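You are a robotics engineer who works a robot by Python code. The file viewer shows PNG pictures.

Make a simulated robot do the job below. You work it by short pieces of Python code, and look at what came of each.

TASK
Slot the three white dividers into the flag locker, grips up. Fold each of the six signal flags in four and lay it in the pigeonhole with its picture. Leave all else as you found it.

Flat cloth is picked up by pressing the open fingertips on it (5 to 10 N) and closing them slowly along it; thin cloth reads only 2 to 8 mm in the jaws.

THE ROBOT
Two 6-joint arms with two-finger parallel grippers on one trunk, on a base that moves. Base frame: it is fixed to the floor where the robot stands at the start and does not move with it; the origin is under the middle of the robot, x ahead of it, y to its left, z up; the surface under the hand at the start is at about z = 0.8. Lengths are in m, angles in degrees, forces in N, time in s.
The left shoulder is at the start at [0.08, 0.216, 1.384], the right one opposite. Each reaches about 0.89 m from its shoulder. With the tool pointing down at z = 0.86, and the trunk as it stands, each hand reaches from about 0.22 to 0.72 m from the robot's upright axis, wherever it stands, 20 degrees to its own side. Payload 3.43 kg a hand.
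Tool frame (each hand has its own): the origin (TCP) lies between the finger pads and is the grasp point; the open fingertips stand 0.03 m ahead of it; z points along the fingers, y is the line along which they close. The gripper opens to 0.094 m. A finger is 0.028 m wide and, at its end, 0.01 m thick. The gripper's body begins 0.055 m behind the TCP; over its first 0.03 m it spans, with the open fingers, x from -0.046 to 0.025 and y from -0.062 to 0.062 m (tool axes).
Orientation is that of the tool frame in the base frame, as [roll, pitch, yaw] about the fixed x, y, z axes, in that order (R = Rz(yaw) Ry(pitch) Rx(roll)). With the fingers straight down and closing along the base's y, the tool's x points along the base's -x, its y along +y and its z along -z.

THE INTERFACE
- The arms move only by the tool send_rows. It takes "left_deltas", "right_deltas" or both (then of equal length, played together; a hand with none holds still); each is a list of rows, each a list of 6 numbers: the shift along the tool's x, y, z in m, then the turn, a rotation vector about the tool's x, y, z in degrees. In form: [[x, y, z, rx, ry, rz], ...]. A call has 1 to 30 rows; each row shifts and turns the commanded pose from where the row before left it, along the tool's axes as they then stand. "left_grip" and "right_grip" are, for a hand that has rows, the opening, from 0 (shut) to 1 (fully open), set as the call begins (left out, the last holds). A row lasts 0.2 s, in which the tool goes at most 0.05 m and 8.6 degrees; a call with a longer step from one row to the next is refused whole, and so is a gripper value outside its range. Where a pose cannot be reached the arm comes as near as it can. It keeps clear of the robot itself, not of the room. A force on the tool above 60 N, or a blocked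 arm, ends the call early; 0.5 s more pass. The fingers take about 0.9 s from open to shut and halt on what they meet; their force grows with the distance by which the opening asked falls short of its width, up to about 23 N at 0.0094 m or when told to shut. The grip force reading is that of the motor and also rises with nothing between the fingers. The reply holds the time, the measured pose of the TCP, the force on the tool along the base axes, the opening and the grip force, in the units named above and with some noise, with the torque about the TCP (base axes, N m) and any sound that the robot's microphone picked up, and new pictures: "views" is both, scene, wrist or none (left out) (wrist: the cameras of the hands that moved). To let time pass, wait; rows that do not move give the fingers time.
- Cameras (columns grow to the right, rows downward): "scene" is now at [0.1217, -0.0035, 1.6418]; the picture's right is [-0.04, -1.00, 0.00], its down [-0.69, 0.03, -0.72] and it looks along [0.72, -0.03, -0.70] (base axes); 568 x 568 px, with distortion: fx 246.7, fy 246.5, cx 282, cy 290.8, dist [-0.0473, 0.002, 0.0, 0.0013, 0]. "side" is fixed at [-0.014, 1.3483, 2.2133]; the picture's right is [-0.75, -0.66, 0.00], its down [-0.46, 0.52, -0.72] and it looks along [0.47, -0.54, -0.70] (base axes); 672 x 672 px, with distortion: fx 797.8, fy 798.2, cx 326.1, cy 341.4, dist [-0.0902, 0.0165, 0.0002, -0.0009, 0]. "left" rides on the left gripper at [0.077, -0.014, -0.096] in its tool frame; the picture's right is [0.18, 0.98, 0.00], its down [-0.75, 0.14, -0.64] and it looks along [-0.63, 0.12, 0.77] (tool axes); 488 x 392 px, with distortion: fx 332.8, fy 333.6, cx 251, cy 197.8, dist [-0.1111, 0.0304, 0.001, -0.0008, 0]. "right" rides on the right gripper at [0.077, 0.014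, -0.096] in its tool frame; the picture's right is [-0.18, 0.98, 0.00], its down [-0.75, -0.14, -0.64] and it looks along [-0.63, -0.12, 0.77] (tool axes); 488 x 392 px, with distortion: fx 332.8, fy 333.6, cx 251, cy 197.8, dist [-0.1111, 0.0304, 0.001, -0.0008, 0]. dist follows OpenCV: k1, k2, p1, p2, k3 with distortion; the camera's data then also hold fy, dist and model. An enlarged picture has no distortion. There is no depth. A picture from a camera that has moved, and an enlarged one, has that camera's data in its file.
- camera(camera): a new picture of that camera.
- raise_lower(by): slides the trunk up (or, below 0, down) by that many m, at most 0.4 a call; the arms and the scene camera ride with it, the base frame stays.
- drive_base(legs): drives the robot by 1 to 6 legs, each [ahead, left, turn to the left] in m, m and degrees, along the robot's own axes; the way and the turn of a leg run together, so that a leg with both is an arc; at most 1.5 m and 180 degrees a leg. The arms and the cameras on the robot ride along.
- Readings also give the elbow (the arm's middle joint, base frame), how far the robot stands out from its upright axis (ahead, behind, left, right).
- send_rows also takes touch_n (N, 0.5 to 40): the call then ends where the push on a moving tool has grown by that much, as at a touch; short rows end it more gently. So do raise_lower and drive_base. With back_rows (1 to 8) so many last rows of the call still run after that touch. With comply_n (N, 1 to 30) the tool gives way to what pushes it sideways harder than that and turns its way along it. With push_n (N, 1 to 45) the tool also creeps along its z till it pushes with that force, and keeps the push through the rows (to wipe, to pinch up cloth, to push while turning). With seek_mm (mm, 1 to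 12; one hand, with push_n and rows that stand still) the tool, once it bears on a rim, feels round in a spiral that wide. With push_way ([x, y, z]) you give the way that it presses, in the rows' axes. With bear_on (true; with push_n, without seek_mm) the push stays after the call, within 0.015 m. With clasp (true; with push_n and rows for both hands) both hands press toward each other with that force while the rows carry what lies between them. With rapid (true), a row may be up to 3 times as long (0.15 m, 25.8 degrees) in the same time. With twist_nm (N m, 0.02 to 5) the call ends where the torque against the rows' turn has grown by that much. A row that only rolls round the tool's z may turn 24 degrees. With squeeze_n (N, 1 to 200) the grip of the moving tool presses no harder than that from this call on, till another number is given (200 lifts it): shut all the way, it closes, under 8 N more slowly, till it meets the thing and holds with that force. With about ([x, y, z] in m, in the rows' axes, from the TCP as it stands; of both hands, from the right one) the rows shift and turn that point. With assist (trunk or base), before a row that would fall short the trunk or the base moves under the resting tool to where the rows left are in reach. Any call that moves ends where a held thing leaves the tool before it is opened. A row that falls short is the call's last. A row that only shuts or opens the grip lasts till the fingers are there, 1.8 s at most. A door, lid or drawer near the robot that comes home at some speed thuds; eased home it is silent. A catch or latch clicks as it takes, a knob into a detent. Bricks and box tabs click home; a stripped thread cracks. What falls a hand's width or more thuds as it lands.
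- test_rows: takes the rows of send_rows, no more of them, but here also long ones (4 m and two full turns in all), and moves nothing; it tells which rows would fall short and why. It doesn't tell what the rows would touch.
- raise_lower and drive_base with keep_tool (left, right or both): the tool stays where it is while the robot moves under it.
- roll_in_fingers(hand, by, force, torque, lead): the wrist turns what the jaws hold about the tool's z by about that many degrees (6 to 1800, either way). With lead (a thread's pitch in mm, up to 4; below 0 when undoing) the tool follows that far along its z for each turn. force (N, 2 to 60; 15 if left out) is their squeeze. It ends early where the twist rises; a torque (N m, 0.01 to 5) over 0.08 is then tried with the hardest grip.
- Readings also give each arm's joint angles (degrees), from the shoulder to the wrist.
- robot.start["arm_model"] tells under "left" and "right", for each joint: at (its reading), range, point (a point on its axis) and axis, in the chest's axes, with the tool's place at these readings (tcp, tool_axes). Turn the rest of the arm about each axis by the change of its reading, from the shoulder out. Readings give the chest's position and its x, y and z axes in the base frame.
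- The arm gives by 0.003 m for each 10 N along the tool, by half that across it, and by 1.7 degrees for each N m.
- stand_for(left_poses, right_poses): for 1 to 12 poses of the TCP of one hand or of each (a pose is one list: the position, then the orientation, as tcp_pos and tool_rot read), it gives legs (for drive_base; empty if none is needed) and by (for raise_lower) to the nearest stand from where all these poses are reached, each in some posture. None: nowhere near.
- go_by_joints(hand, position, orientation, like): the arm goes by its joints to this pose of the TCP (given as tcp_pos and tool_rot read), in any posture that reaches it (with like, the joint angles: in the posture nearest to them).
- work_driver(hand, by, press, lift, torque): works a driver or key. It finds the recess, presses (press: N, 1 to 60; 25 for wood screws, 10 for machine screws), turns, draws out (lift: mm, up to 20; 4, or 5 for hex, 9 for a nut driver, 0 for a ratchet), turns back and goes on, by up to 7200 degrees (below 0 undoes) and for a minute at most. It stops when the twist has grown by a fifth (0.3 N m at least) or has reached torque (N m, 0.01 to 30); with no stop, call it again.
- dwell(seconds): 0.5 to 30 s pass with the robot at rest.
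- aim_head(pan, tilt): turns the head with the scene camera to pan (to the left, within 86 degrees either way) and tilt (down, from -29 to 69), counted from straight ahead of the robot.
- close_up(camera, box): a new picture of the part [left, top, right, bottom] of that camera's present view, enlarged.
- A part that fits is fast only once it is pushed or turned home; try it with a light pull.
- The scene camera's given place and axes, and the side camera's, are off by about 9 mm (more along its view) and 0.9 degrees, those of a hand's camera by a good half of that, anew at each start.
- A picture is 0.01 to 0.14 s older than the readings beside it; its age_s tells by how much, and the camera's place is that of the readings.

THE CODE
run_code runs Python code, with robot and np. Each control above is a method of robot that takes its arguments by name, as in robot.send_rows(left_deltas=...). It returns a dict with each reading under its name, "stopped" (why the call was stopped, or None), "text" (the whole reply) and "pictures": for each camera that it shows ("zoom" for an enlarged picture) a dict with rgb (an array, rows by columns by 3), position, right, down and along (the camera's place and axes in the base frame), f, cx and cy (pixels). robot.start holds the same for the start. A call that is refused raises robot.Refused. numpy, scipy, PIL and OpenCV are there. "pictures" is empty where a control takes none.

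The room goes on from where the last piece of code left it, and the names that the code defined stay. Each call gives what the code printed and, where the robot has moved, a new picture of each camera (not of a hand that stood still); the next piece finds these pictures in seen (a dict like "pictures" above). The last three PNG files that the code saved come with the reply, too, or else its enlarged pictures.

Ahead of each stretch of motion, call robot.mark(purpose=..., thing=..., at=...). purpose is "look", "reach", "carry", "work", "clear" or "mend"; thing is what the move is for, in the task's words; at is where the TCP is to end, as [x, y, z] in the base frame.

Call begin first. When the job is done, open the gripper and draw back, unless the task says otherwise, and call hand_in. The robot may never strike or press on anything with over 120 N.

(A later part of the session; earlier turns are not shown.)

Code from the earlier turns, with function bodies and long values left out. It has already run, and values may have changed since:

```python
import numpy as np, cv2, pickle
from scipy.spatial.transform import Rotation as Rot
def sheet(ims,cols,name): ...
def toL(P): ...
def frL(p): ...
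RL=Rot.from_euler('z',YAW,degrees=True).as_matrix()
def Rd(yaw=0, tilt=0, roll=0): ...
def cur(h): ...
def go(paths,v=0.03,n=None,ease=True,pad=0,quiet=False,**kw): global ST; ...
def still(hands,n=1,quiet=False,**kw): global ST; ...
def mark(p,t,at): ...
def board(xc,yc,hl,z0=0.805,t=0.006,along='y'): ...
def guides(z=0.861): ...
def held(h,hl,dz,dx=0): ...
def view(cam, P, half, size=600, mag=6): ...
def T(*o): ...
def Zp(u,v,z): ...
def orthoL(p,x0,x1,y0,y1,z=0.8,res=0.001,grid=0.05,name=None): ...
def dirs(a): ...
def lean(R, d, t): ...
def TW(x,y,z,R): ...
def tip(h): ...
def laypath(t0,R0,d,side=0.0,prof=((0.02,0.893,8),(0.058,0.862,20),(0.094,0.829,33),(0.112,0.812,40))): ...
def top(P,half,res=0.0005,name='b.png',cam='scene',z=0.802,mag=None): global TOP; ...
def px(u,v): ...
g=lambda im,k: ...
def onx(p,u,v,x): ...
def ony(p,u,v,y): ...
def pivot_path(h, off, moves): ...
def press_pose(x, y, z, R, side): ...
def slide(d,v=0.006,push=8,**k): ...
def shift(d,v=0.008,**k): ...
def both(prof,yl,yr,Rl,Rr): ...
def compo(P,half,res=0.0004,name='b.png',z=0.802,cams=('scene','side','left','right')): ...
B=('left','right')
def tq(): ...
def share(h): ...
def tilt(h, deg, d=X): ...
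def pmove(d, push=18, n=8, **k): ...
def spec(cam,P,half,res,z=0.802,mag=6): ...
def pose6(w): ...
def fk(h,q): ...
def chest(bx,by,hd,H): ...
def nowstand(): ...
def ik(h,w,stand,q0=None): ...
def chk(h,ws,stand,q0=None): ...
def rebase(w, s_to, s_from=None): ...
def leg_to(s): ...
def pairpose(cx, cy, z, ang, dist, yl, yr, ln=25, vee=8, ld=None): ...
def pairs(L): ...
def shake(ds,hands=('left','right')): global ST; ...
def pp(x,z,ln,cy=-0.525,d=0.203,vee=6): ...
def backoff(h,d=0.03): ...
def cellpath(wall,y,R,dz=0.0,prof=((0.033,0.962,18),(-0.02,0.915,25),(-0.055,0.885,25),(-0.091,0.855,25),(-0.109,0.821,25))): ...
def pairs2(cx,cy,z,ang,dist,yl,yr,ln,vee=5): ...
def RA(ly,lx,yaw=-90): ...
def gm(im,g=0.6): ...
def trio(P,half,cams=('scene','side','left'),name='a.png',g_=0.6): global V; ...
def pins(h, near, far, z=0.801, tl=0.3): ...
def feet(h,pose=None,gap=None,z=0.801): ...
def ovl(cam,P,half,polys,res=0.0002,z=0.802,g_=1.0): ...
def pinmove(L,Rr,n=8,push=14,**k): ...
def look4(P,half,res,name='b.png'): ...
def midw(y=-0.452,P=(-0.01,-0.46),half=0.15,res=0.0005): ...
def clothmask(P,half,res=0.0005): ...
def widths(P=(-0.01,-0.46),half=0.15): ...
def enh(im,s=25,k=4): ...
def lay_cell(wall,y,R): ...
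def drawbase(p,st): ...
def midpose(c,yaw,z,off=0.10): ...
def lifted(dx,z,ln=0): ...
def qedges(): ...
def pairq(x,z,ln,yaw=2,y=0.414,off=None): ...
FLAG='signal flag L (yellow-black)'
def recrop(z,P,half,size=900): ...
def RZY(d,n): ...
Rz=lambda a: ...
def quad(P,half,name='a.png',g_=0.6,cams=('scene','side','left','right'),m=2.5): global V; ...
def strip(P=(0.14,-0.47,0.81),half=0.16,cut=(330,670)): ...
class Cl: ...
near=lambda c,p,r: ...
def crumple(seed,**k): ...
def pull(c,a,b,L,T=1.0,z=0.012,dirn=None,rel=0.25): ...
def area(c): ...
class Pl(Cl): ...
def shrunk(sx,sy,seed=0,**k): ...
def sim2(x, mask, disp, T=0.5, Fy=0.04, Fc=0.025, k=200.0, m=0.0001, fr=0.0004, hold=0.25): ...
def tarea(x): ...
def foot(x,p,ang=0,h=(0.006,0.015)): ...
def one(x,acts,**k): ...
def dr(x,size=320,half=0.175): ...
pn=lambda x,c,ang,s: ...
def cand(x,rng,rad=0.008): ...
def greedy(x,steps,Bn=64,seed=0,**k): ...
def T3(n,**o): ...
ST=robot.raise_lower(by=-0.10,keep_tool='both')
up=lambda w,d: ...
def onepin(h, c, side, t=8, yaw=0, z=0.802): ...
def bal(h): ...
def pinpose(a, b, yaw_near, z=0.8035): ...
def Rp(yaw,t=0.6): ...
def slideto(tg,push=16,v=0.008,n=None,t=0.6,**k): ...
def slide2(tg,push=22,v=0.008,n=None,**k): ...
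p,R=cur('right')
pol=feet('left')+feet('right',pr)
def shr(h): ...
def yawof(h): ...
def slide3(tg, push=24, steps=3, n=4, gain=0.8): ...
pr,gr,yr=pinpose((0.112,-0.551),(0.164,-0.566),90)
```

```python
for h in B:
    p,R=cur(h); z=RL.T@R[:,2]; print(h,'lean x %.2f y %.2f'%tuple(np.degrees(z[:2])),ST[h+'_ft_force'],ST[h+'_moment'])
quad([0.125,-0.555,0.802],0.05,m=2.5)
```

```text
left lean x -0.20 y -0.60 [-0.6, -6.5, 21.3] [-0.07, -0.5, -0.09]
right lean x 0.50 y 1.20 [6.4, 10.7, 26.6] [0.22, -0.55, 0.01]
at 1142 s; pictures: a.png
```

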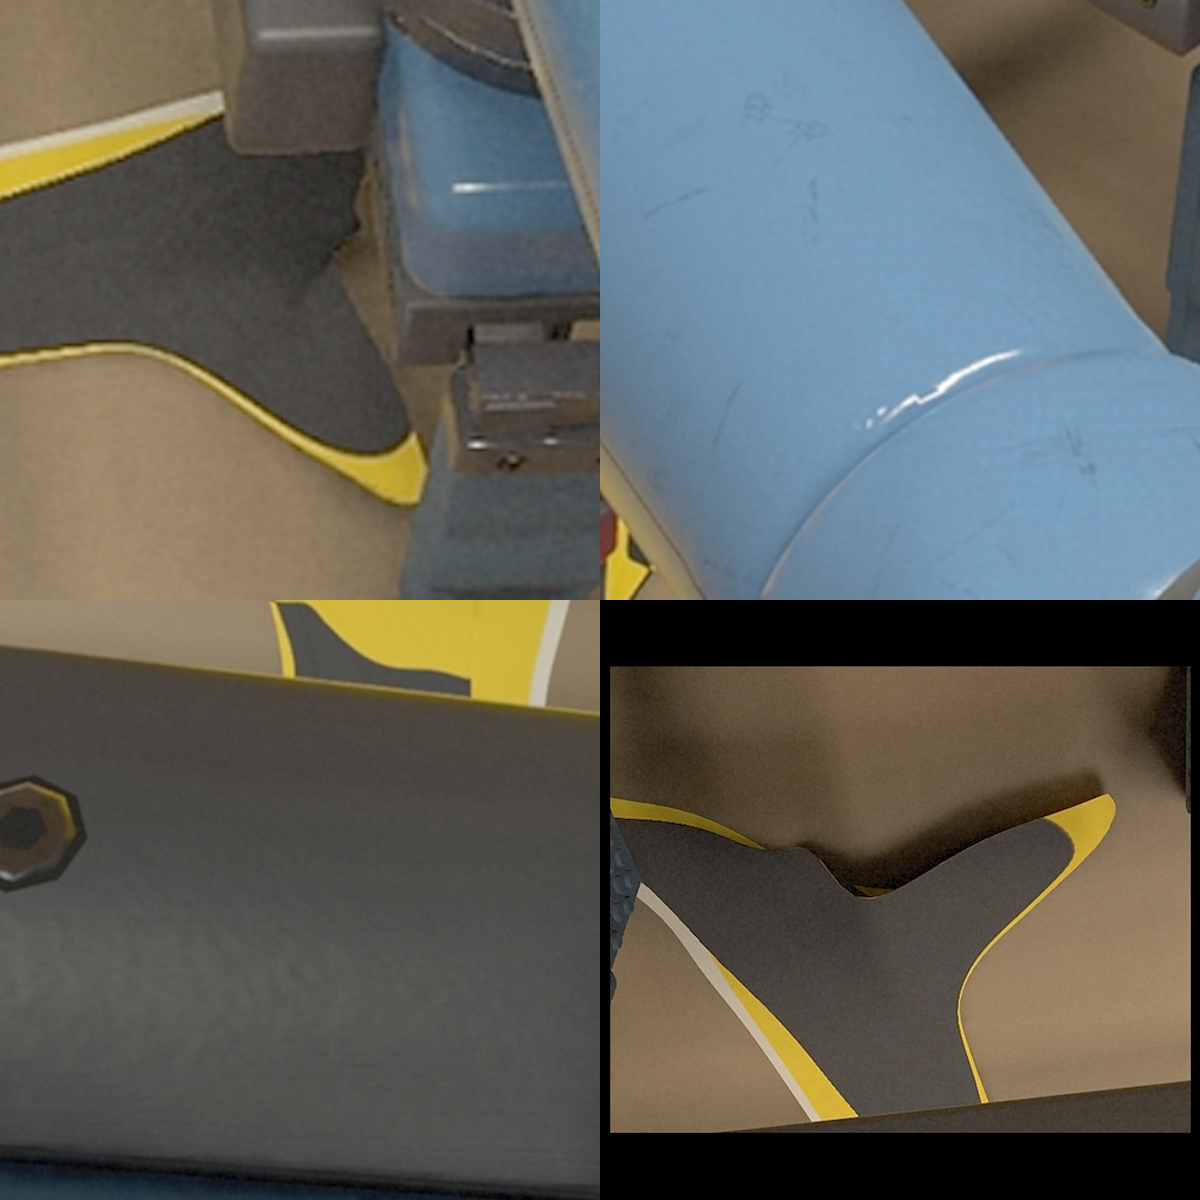

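```python
def pin2(a,b,yaw_near,out=1.5,z=0.8035):
    w,g,y=pinpose(a,b,yaw_near,z); m=(np.array(a)+np.array(b))/2; R=lean(w[1],(RL.T@w[1][:,0])[:2],out)
    return TW(m[0],m[1],z,R),g,y
def outlean(h):
    R=cur(h)[1]; return float(np.degrees(np.arcsin(R[2,0])))   # >0: the camera side is raised, fingers point to it
def slide3(tg,push=24,steps=3,n=4,gain=0.8,out=1.5):
    s0={h:(tip(h)[:2].copy(),ST[h+'_finger_gap']/0.094) for h in tg}
    y0={h:yawof(h)+360*np.round((tg[h][2]-yawof(h))/360) for h in tg}
    c=list(tg.values())[0]; mark('mend',FLAG,[c[0],c[1],0.831])
    for i in range(1,steps+1):
        f=i/steps; w={}; k={}
        for h,c in tg.items():
            p,R=cur(h); off,Fz,yv=shr(h)
            dy=(y0[h]+f*(c[2]-y0[h])-yawof(h)+180)%360-180
            t=float(np.clip(gain*1.7*off*Fz,-1.2,1.2))
            Rn=lean(lean(R,(RL.T@yv)[:2],t),(RL.T@R[:,0])[:2],float(np.clip(out-outlean(h),-1,1)))
            Rn=Rot.from_euler('z',dy,degrees=True).as_matrix()@Rn
            q=s0[h][0]+f*(np.array(c[:2])-s0[h][0])
            w[h]=[(np.array([*(frL([q[0],q[1],0])-0.03*Rn[:,2])[:2],p[2]]),Rn)]
            if c[3] is not None: k[h+'_grip']=float(np.clip(s0[h][1]+f*(c[3]-s0[h][1]),0,1))
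        go(w,n=n,push_n=push,quiet=True,**k)
        for h in tg: bal(h); print('   out %.1f'%outlean(h))
        if ST['stopped']: print('STOP',ST['stopped']); break
print(outlean('left'),outlean('right'))
pr,gr,yr=pin2((0.103,-0.553),(0.163,-0.566),90,2.0); print(gr,yr)
p,R=cur('right')
mark('mend',FLAG,toL(up(pr,0.016)[0]))
go({'right':[(p+np.array([0,0,0.024])+RL@np.array([0.002,0.003,0]),R)]},v=0.012,quiet=True)
go({'right':[up(pr,0.016)]},v=0.015,right_grip=gr,quiet=True); print(outlean('right'))
pol=feet('left')+feet('right',pr)
sheet([ovl(c,(0.13,-0.54),0.08,pol,0.00025,g_=(0.7 if c=='right' else 1.0)) for c in('scene','right')],2,'b.png')
```

```text
-0.5999999999999999 -1.2
0.5467253394966308 77.77487732426434
1.8999999999999995
at 1145 s; pictures: scene, right, side, b.png
```

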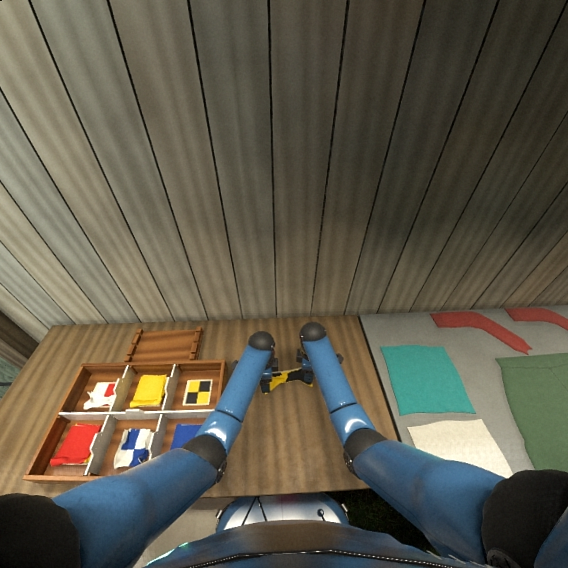

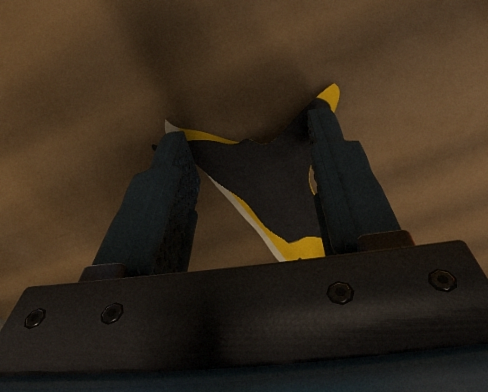

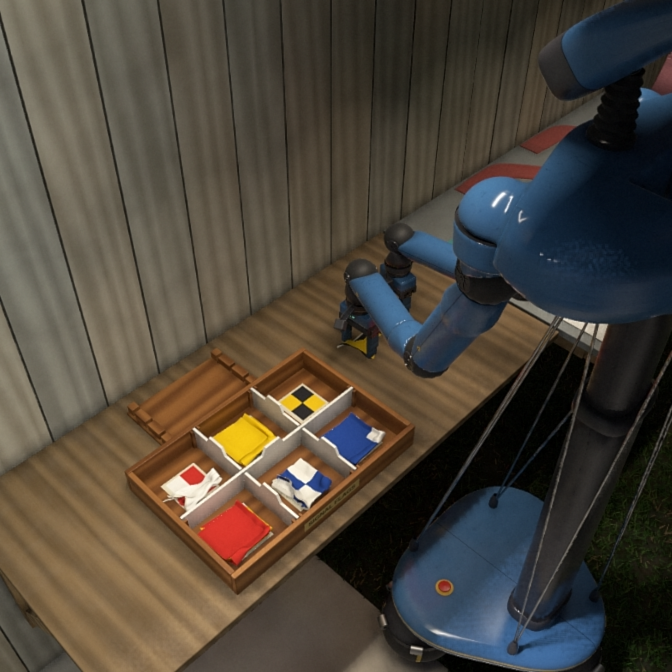

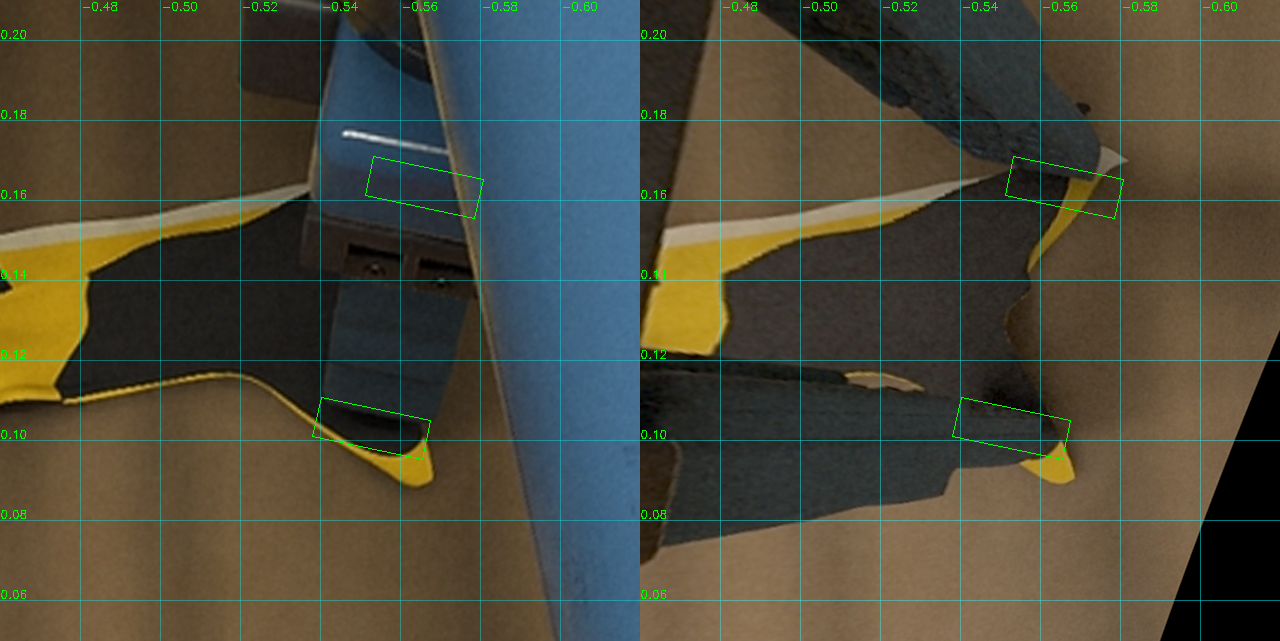

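```python
mark('mend',FLAG,toL(pr[0]))
go({'right':[pr]},v=0.012,quiet=True)
still(['right'],5,push_n=24,quiet=True); bal('right'); print(outlean('right'))
slide3({'right':(0.12,-0.578,90,0.92)},push=24,steps=3,n=3,out=1.5)
look4((0.12,-0.49),0.14,0.0004)
```

```text
right F [-4.4 -2.2 24.3] load share to the far/left finger -0.10 tilt 0.10 tip [ 0.1337 -0.5591  0.8015] gap 0.0516
2.0000000000000004
right F [ 5.4  3.7 21.5] load share to the far/left finger -0.80 tilt 0.10 tip [ 0.1322 -0.5623  0.8014] gap 0.063
   out 0.7
right F [ 6.9  7.7 20.2] load share to the far/left finger -0.44 tilt -0.00 tip [ 0.1261 -0.5703  0.8014] gap 0.0736
   out 1.3
right F [ 4.9 10.  22.5] load share to the far/left finger 0.18 tilt 0.10 tip [ 0.1199 -0.5776  0.8012] gap 0.0862
   out 1.3
at 1150 s; pictures: scene, right, side, b.png
```

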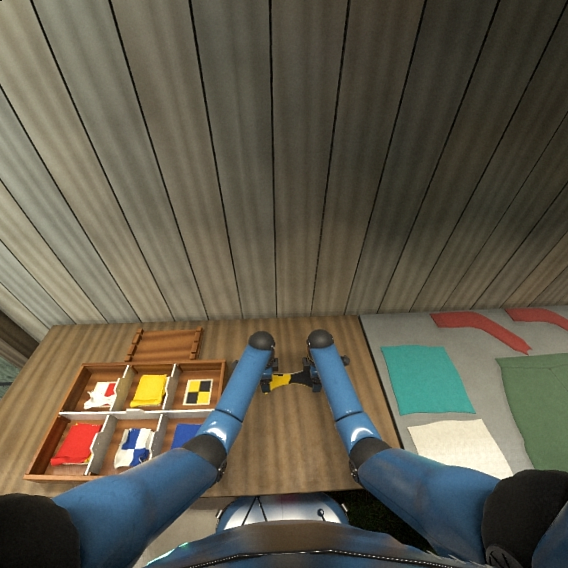

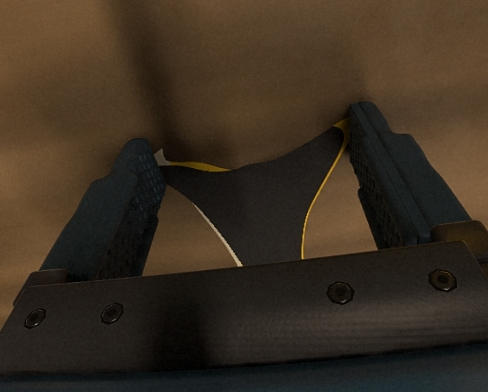

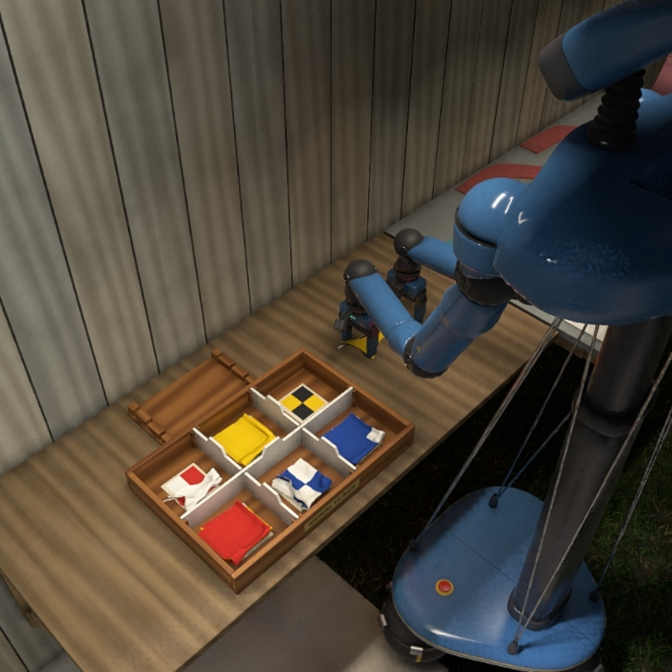

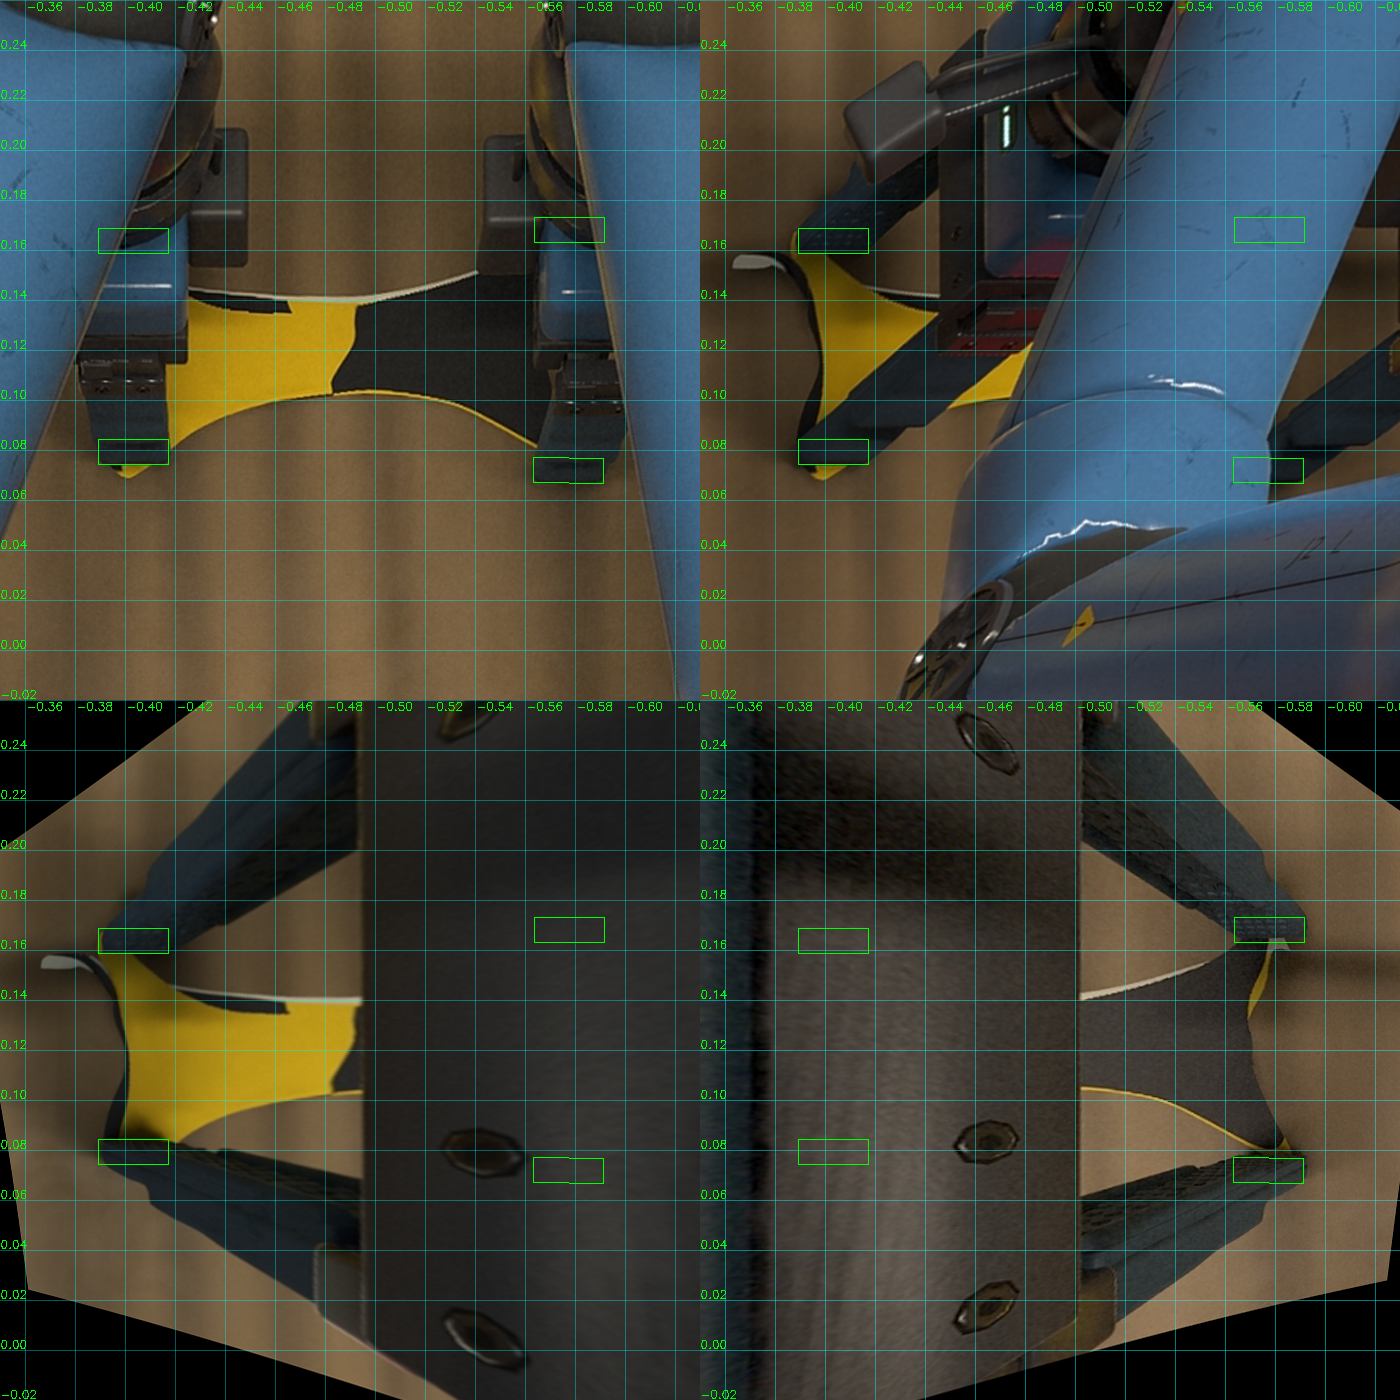

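```python
pr,gr,yr=pin2((0.112,-0.515),(0.135,-0.515),90,0.0); print(gr,yr)
p,R=cur('right')
mark('mend',FLAG,toL(up(pr,0.018)[0]))
go({'right':[(p+np.array([0,0,0.026])+RL@np.array([0.002,0.003,0]),R)]},v=0.012,quiet=True)
go({'right':[up(pr,0.018)]},v=0.02,right_grip=gr,quiet=True); print(outlean('right')); bal('left'); bal('right')
pol=feet('left')+feet('right',pr)
sheet([ovl(c,(0.12,-0.49),0.11,pol,0.0003,g_=(0.7 if c=='right' else 1.0)) for c in('scene','right')],2,'b.png')
```

```text
0.1382978723404256 90.0
0.10000000000000002
left F [-3.6 -4.  23.2] load share to the far/left finger 0.54 tilt -0.30 tip [ 0.1214 -0.4034  0.8009] gap 0.0744
right F [ 2.9 -1.5 -0.6] load share to the far/left finger 17.56 tilt -0.30 tip [ 0.1231 -0.515   0.8213] gap 0.0126
at 1153 s; pictures: scene, right, side, b.png
```

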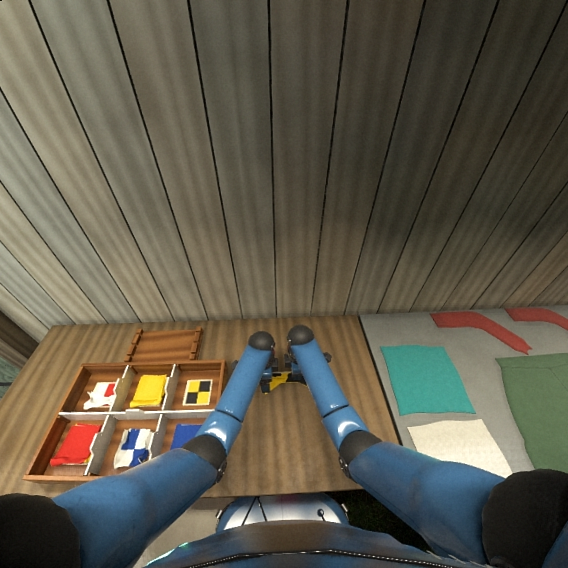

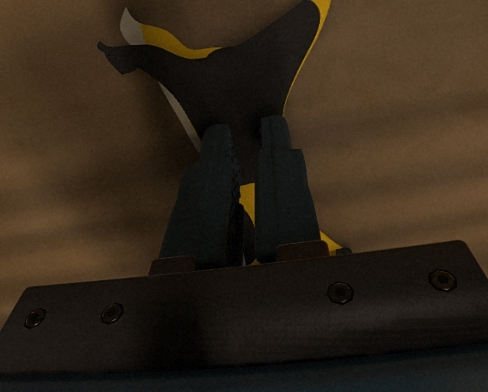

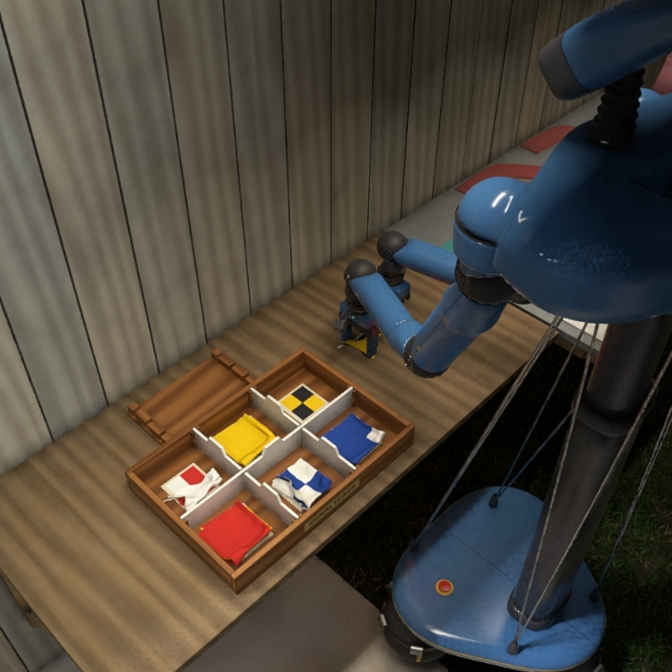

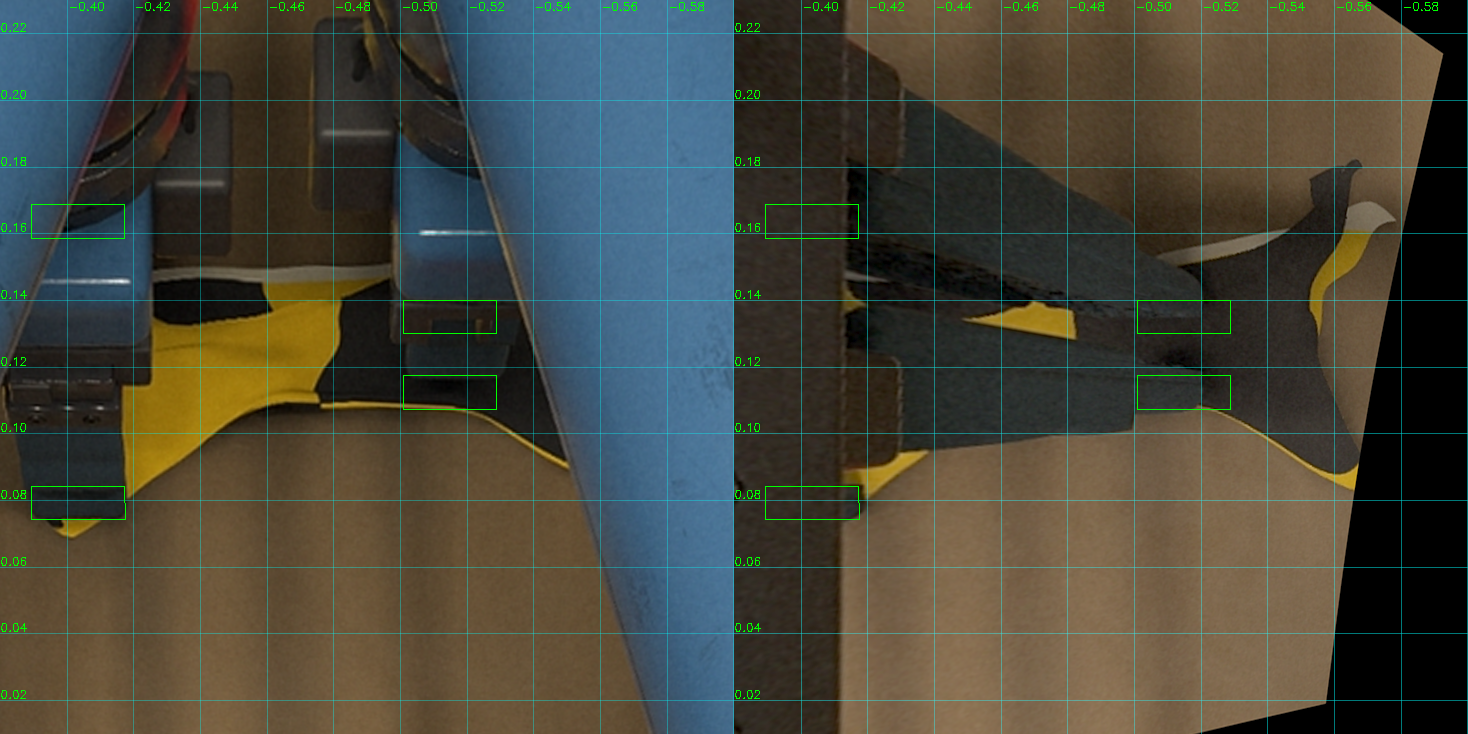

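```python
pr=TW(0.1285,-0.511,0.8035,Rd(90))
mark('mend',FLAG,toL(pr[0]))
go({'right':[up(pr,0.009),pr]},v=0.012,quiet=True)
still(['right'],5,push_n=20,quiet=True); bal('right'); print(outlean('right'))
slide3({'right':(0.127,-0.512,90,0.55)},push=20,steps=3,n=2,out=0.0)
look4((0.12,-0.49),0.14,0.0004)
```

```text
right F [-1.2 -3.1 19.3] load share to the far/left finger -1.40 tilt 0.20 tip [ 0.1291 -0.5109  0.8011] gap 0.0126
0.0
right F [ 2.6 -2.  17.2] load share to the far/left finger -1.32 tilt 0.20 tip [ 0.1311 -0.5105  0.8012] gap 0.0242
   out -0.1
right F [ 2.7 -0.9 18.8] load share to the far/left finger -0.72 tilt 0.00 tip [ 0.1282 -0.5107  0.8011] gap 0.0368
   out 0.1
right F [ 1.6  1.1 21.9] load share to the far/left finger -0.69 tilt -0.10 tip [ 0.1256 -0.5111  0.8011] gap 0.0504
   out -0.1
at 1158 s; pictures: scene, right, side, b.png
```

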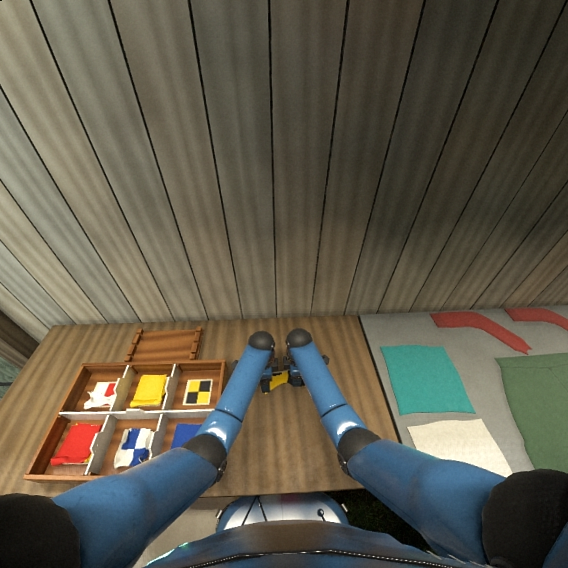

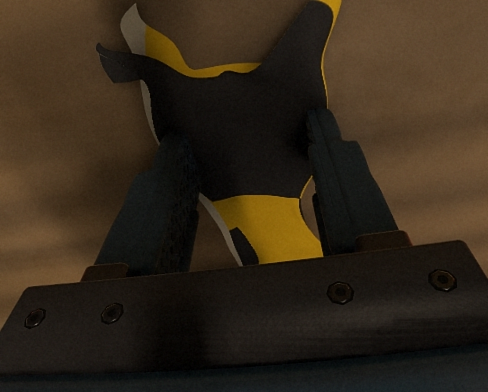

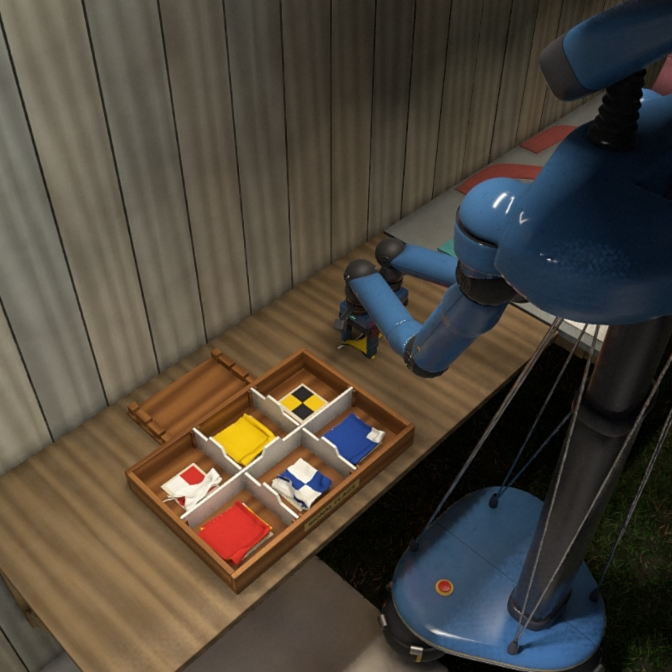

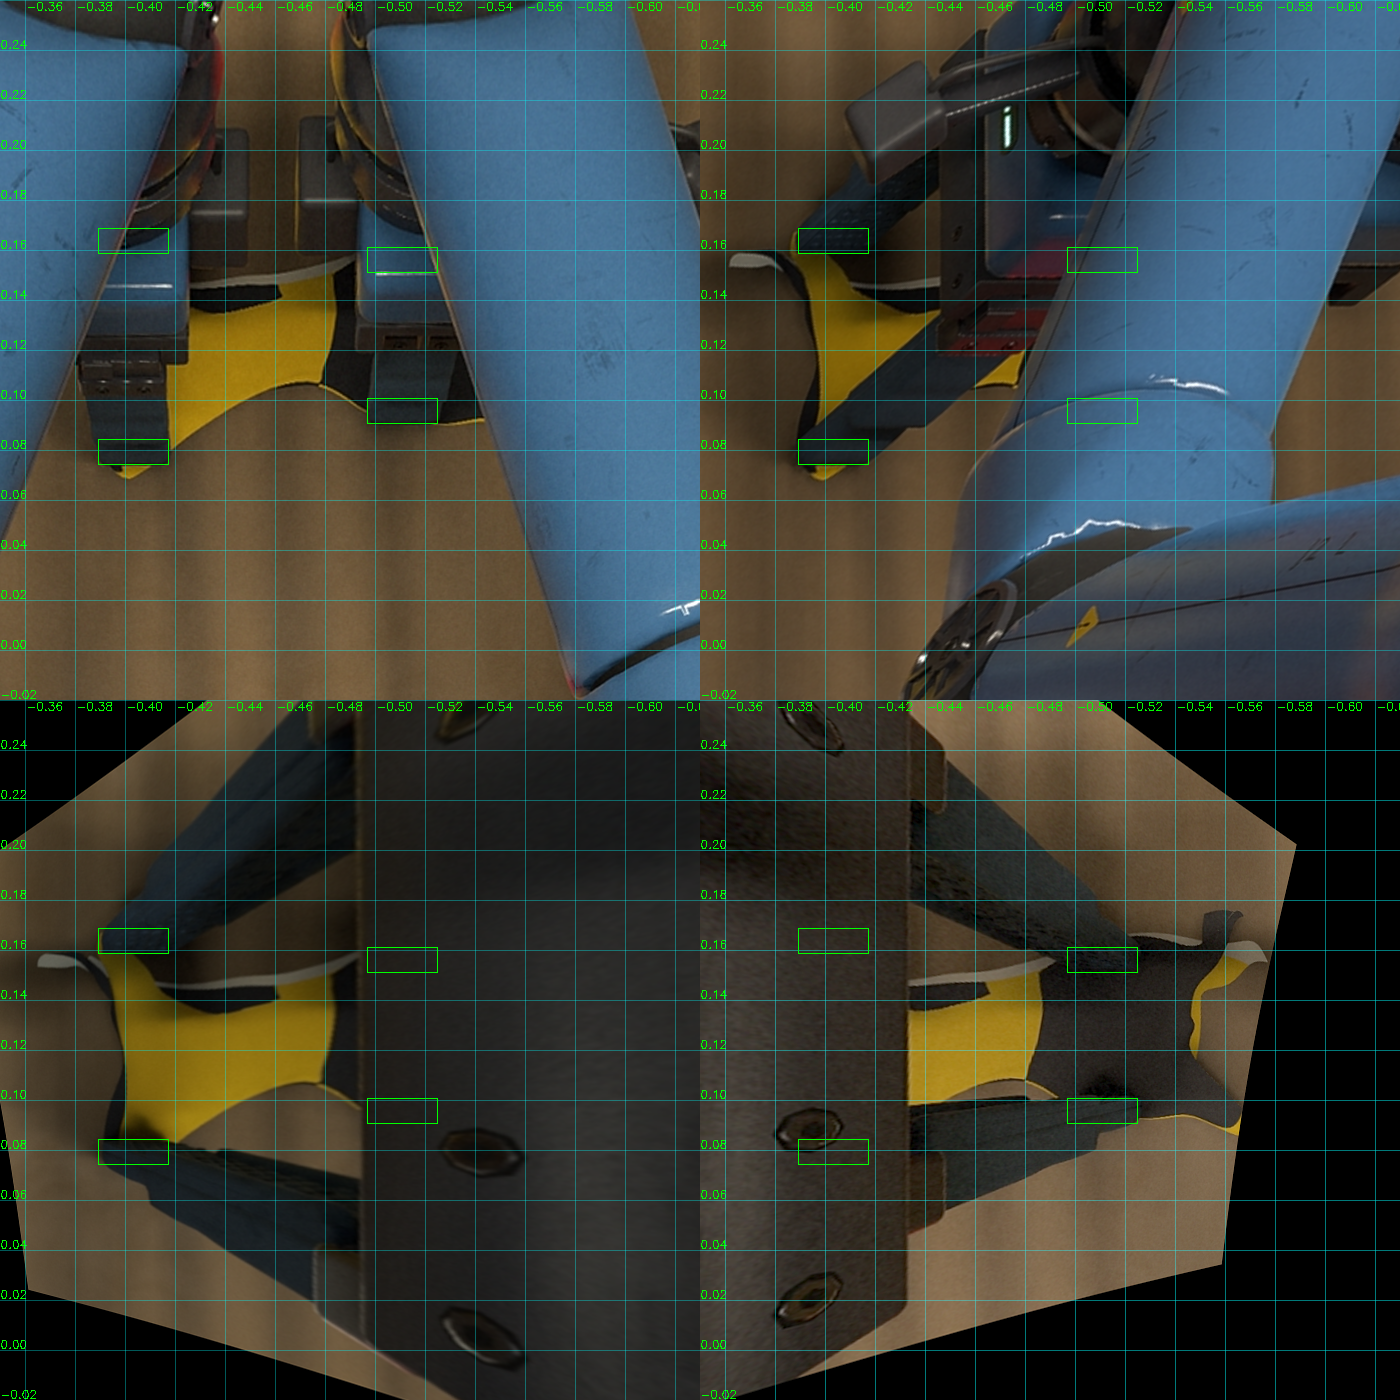

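```python
slide3({'right':(0.129,-0.518,90,0.9)},push=22,steps=2,n=2,out=0.3)
look4((0.12,-0.49),0.14,0.0004)
```

```text
right F [-3.5  5.9 21.4] load share to the far/left finger 0.39 tilt -0.10 tip [ 0.1265 -0.5126  0.8011] gap 0.066
   out -0.1
right F [-6.7  9.  20.7] load share to the far/left finger 0.68 tilt 0.20 tip [ 0.1285 -0.5175  0.8008] gap 0.0832
   out 0.1
at 1160 s; pictures: scene, right, side, b.png
```

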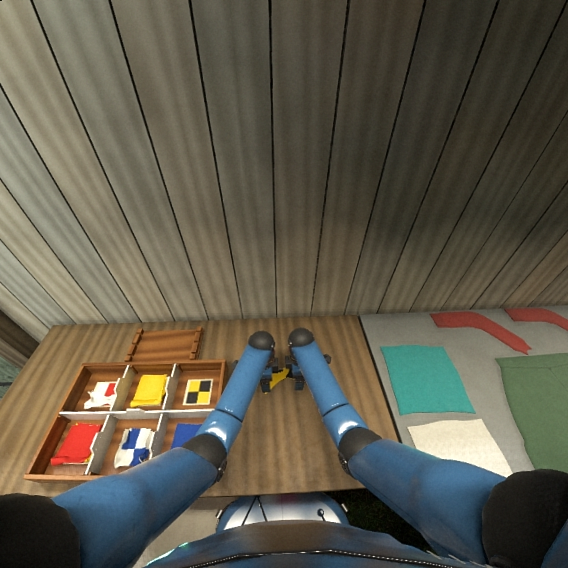

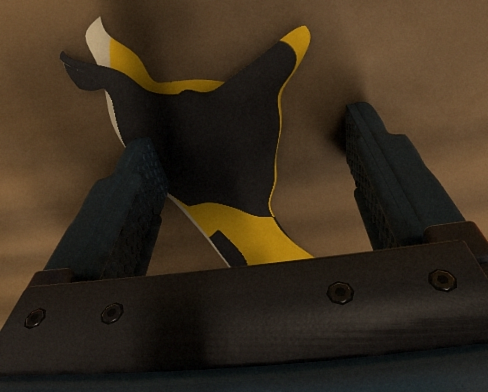

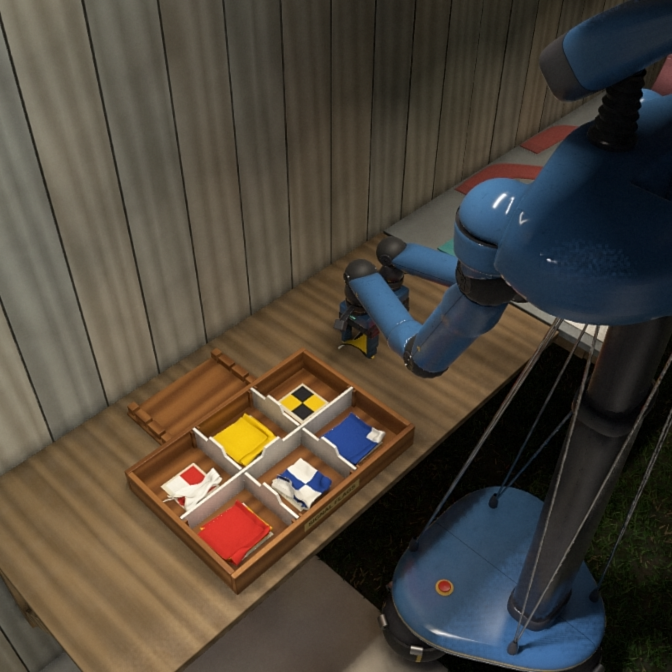

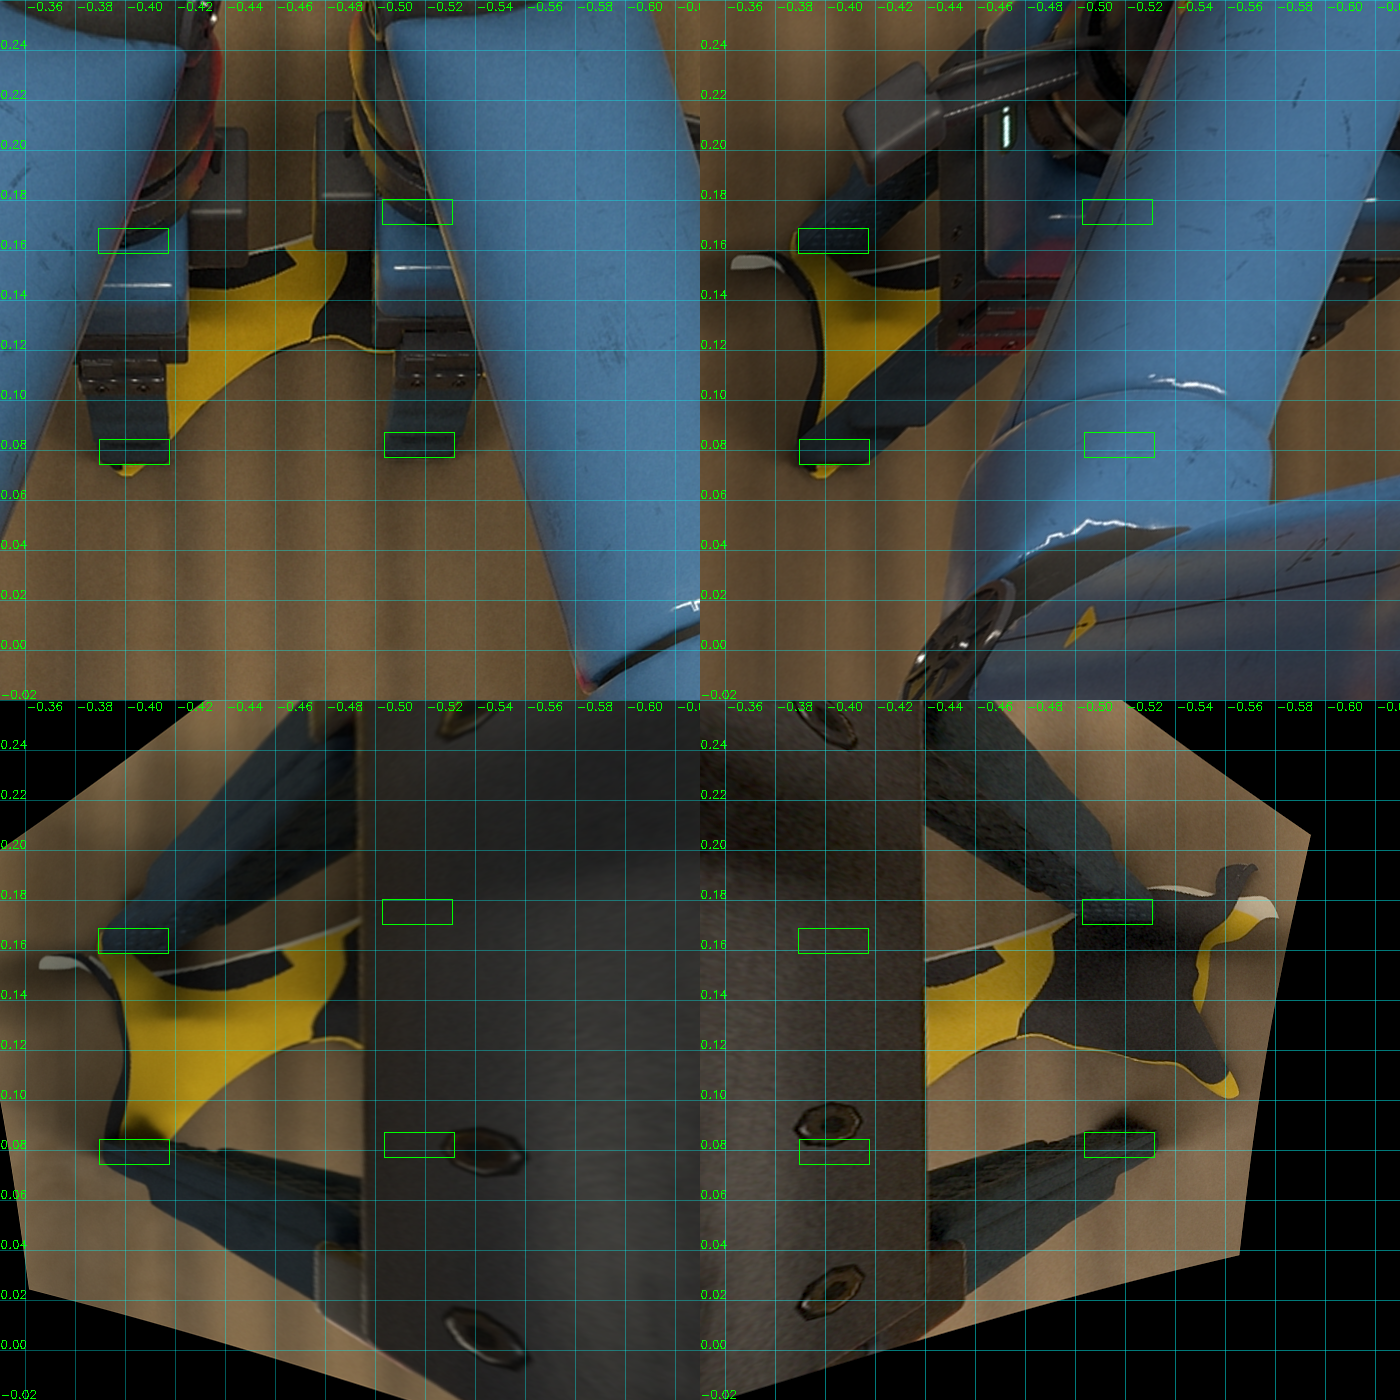

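```python
pl,gl,yl=pin2((0.092,-0.41),(0.149,-0.405),-90,2.0); pr,gr,yr=pin2((0.124,-0.546),(0.172,-0.548),90,2.0); print(gl,yl,gr,yr)
mark('mend',FLAG,toL(up(pr,0.018)[0]))
go({h:[(cur(h)[0]+np.array([0,0,0.024]),cur(h)[1])] for h in B},v=0.012,quiet=True)
go({'left':[up(pl,0.018)],'right':[up(pr,0.018)]},v=0.02,left_grip=gl,right_grip=gr,quiet=True); print(outlean('left'),outlean('right'))
def lookp(P=(0.125,-0.48),half=0.13,res=0.00036,**ps):
    pol=sum([feet(h,ps.get(h)) for h in B],[])
    sheet([ovl(c,P,half,pol,res,g_=(0.7 if c=='right' else 1.0)) for c in('scene','side','left','right')],2,'b.png')
lookp(left=pl,right=pr)
```

```text
0.5023284894008495 -84.98688624496424 0.4046983893389068 87.61405596961119
2.0 2.0
at 1163 s; pictures: scene, right, left, side, b.png
```

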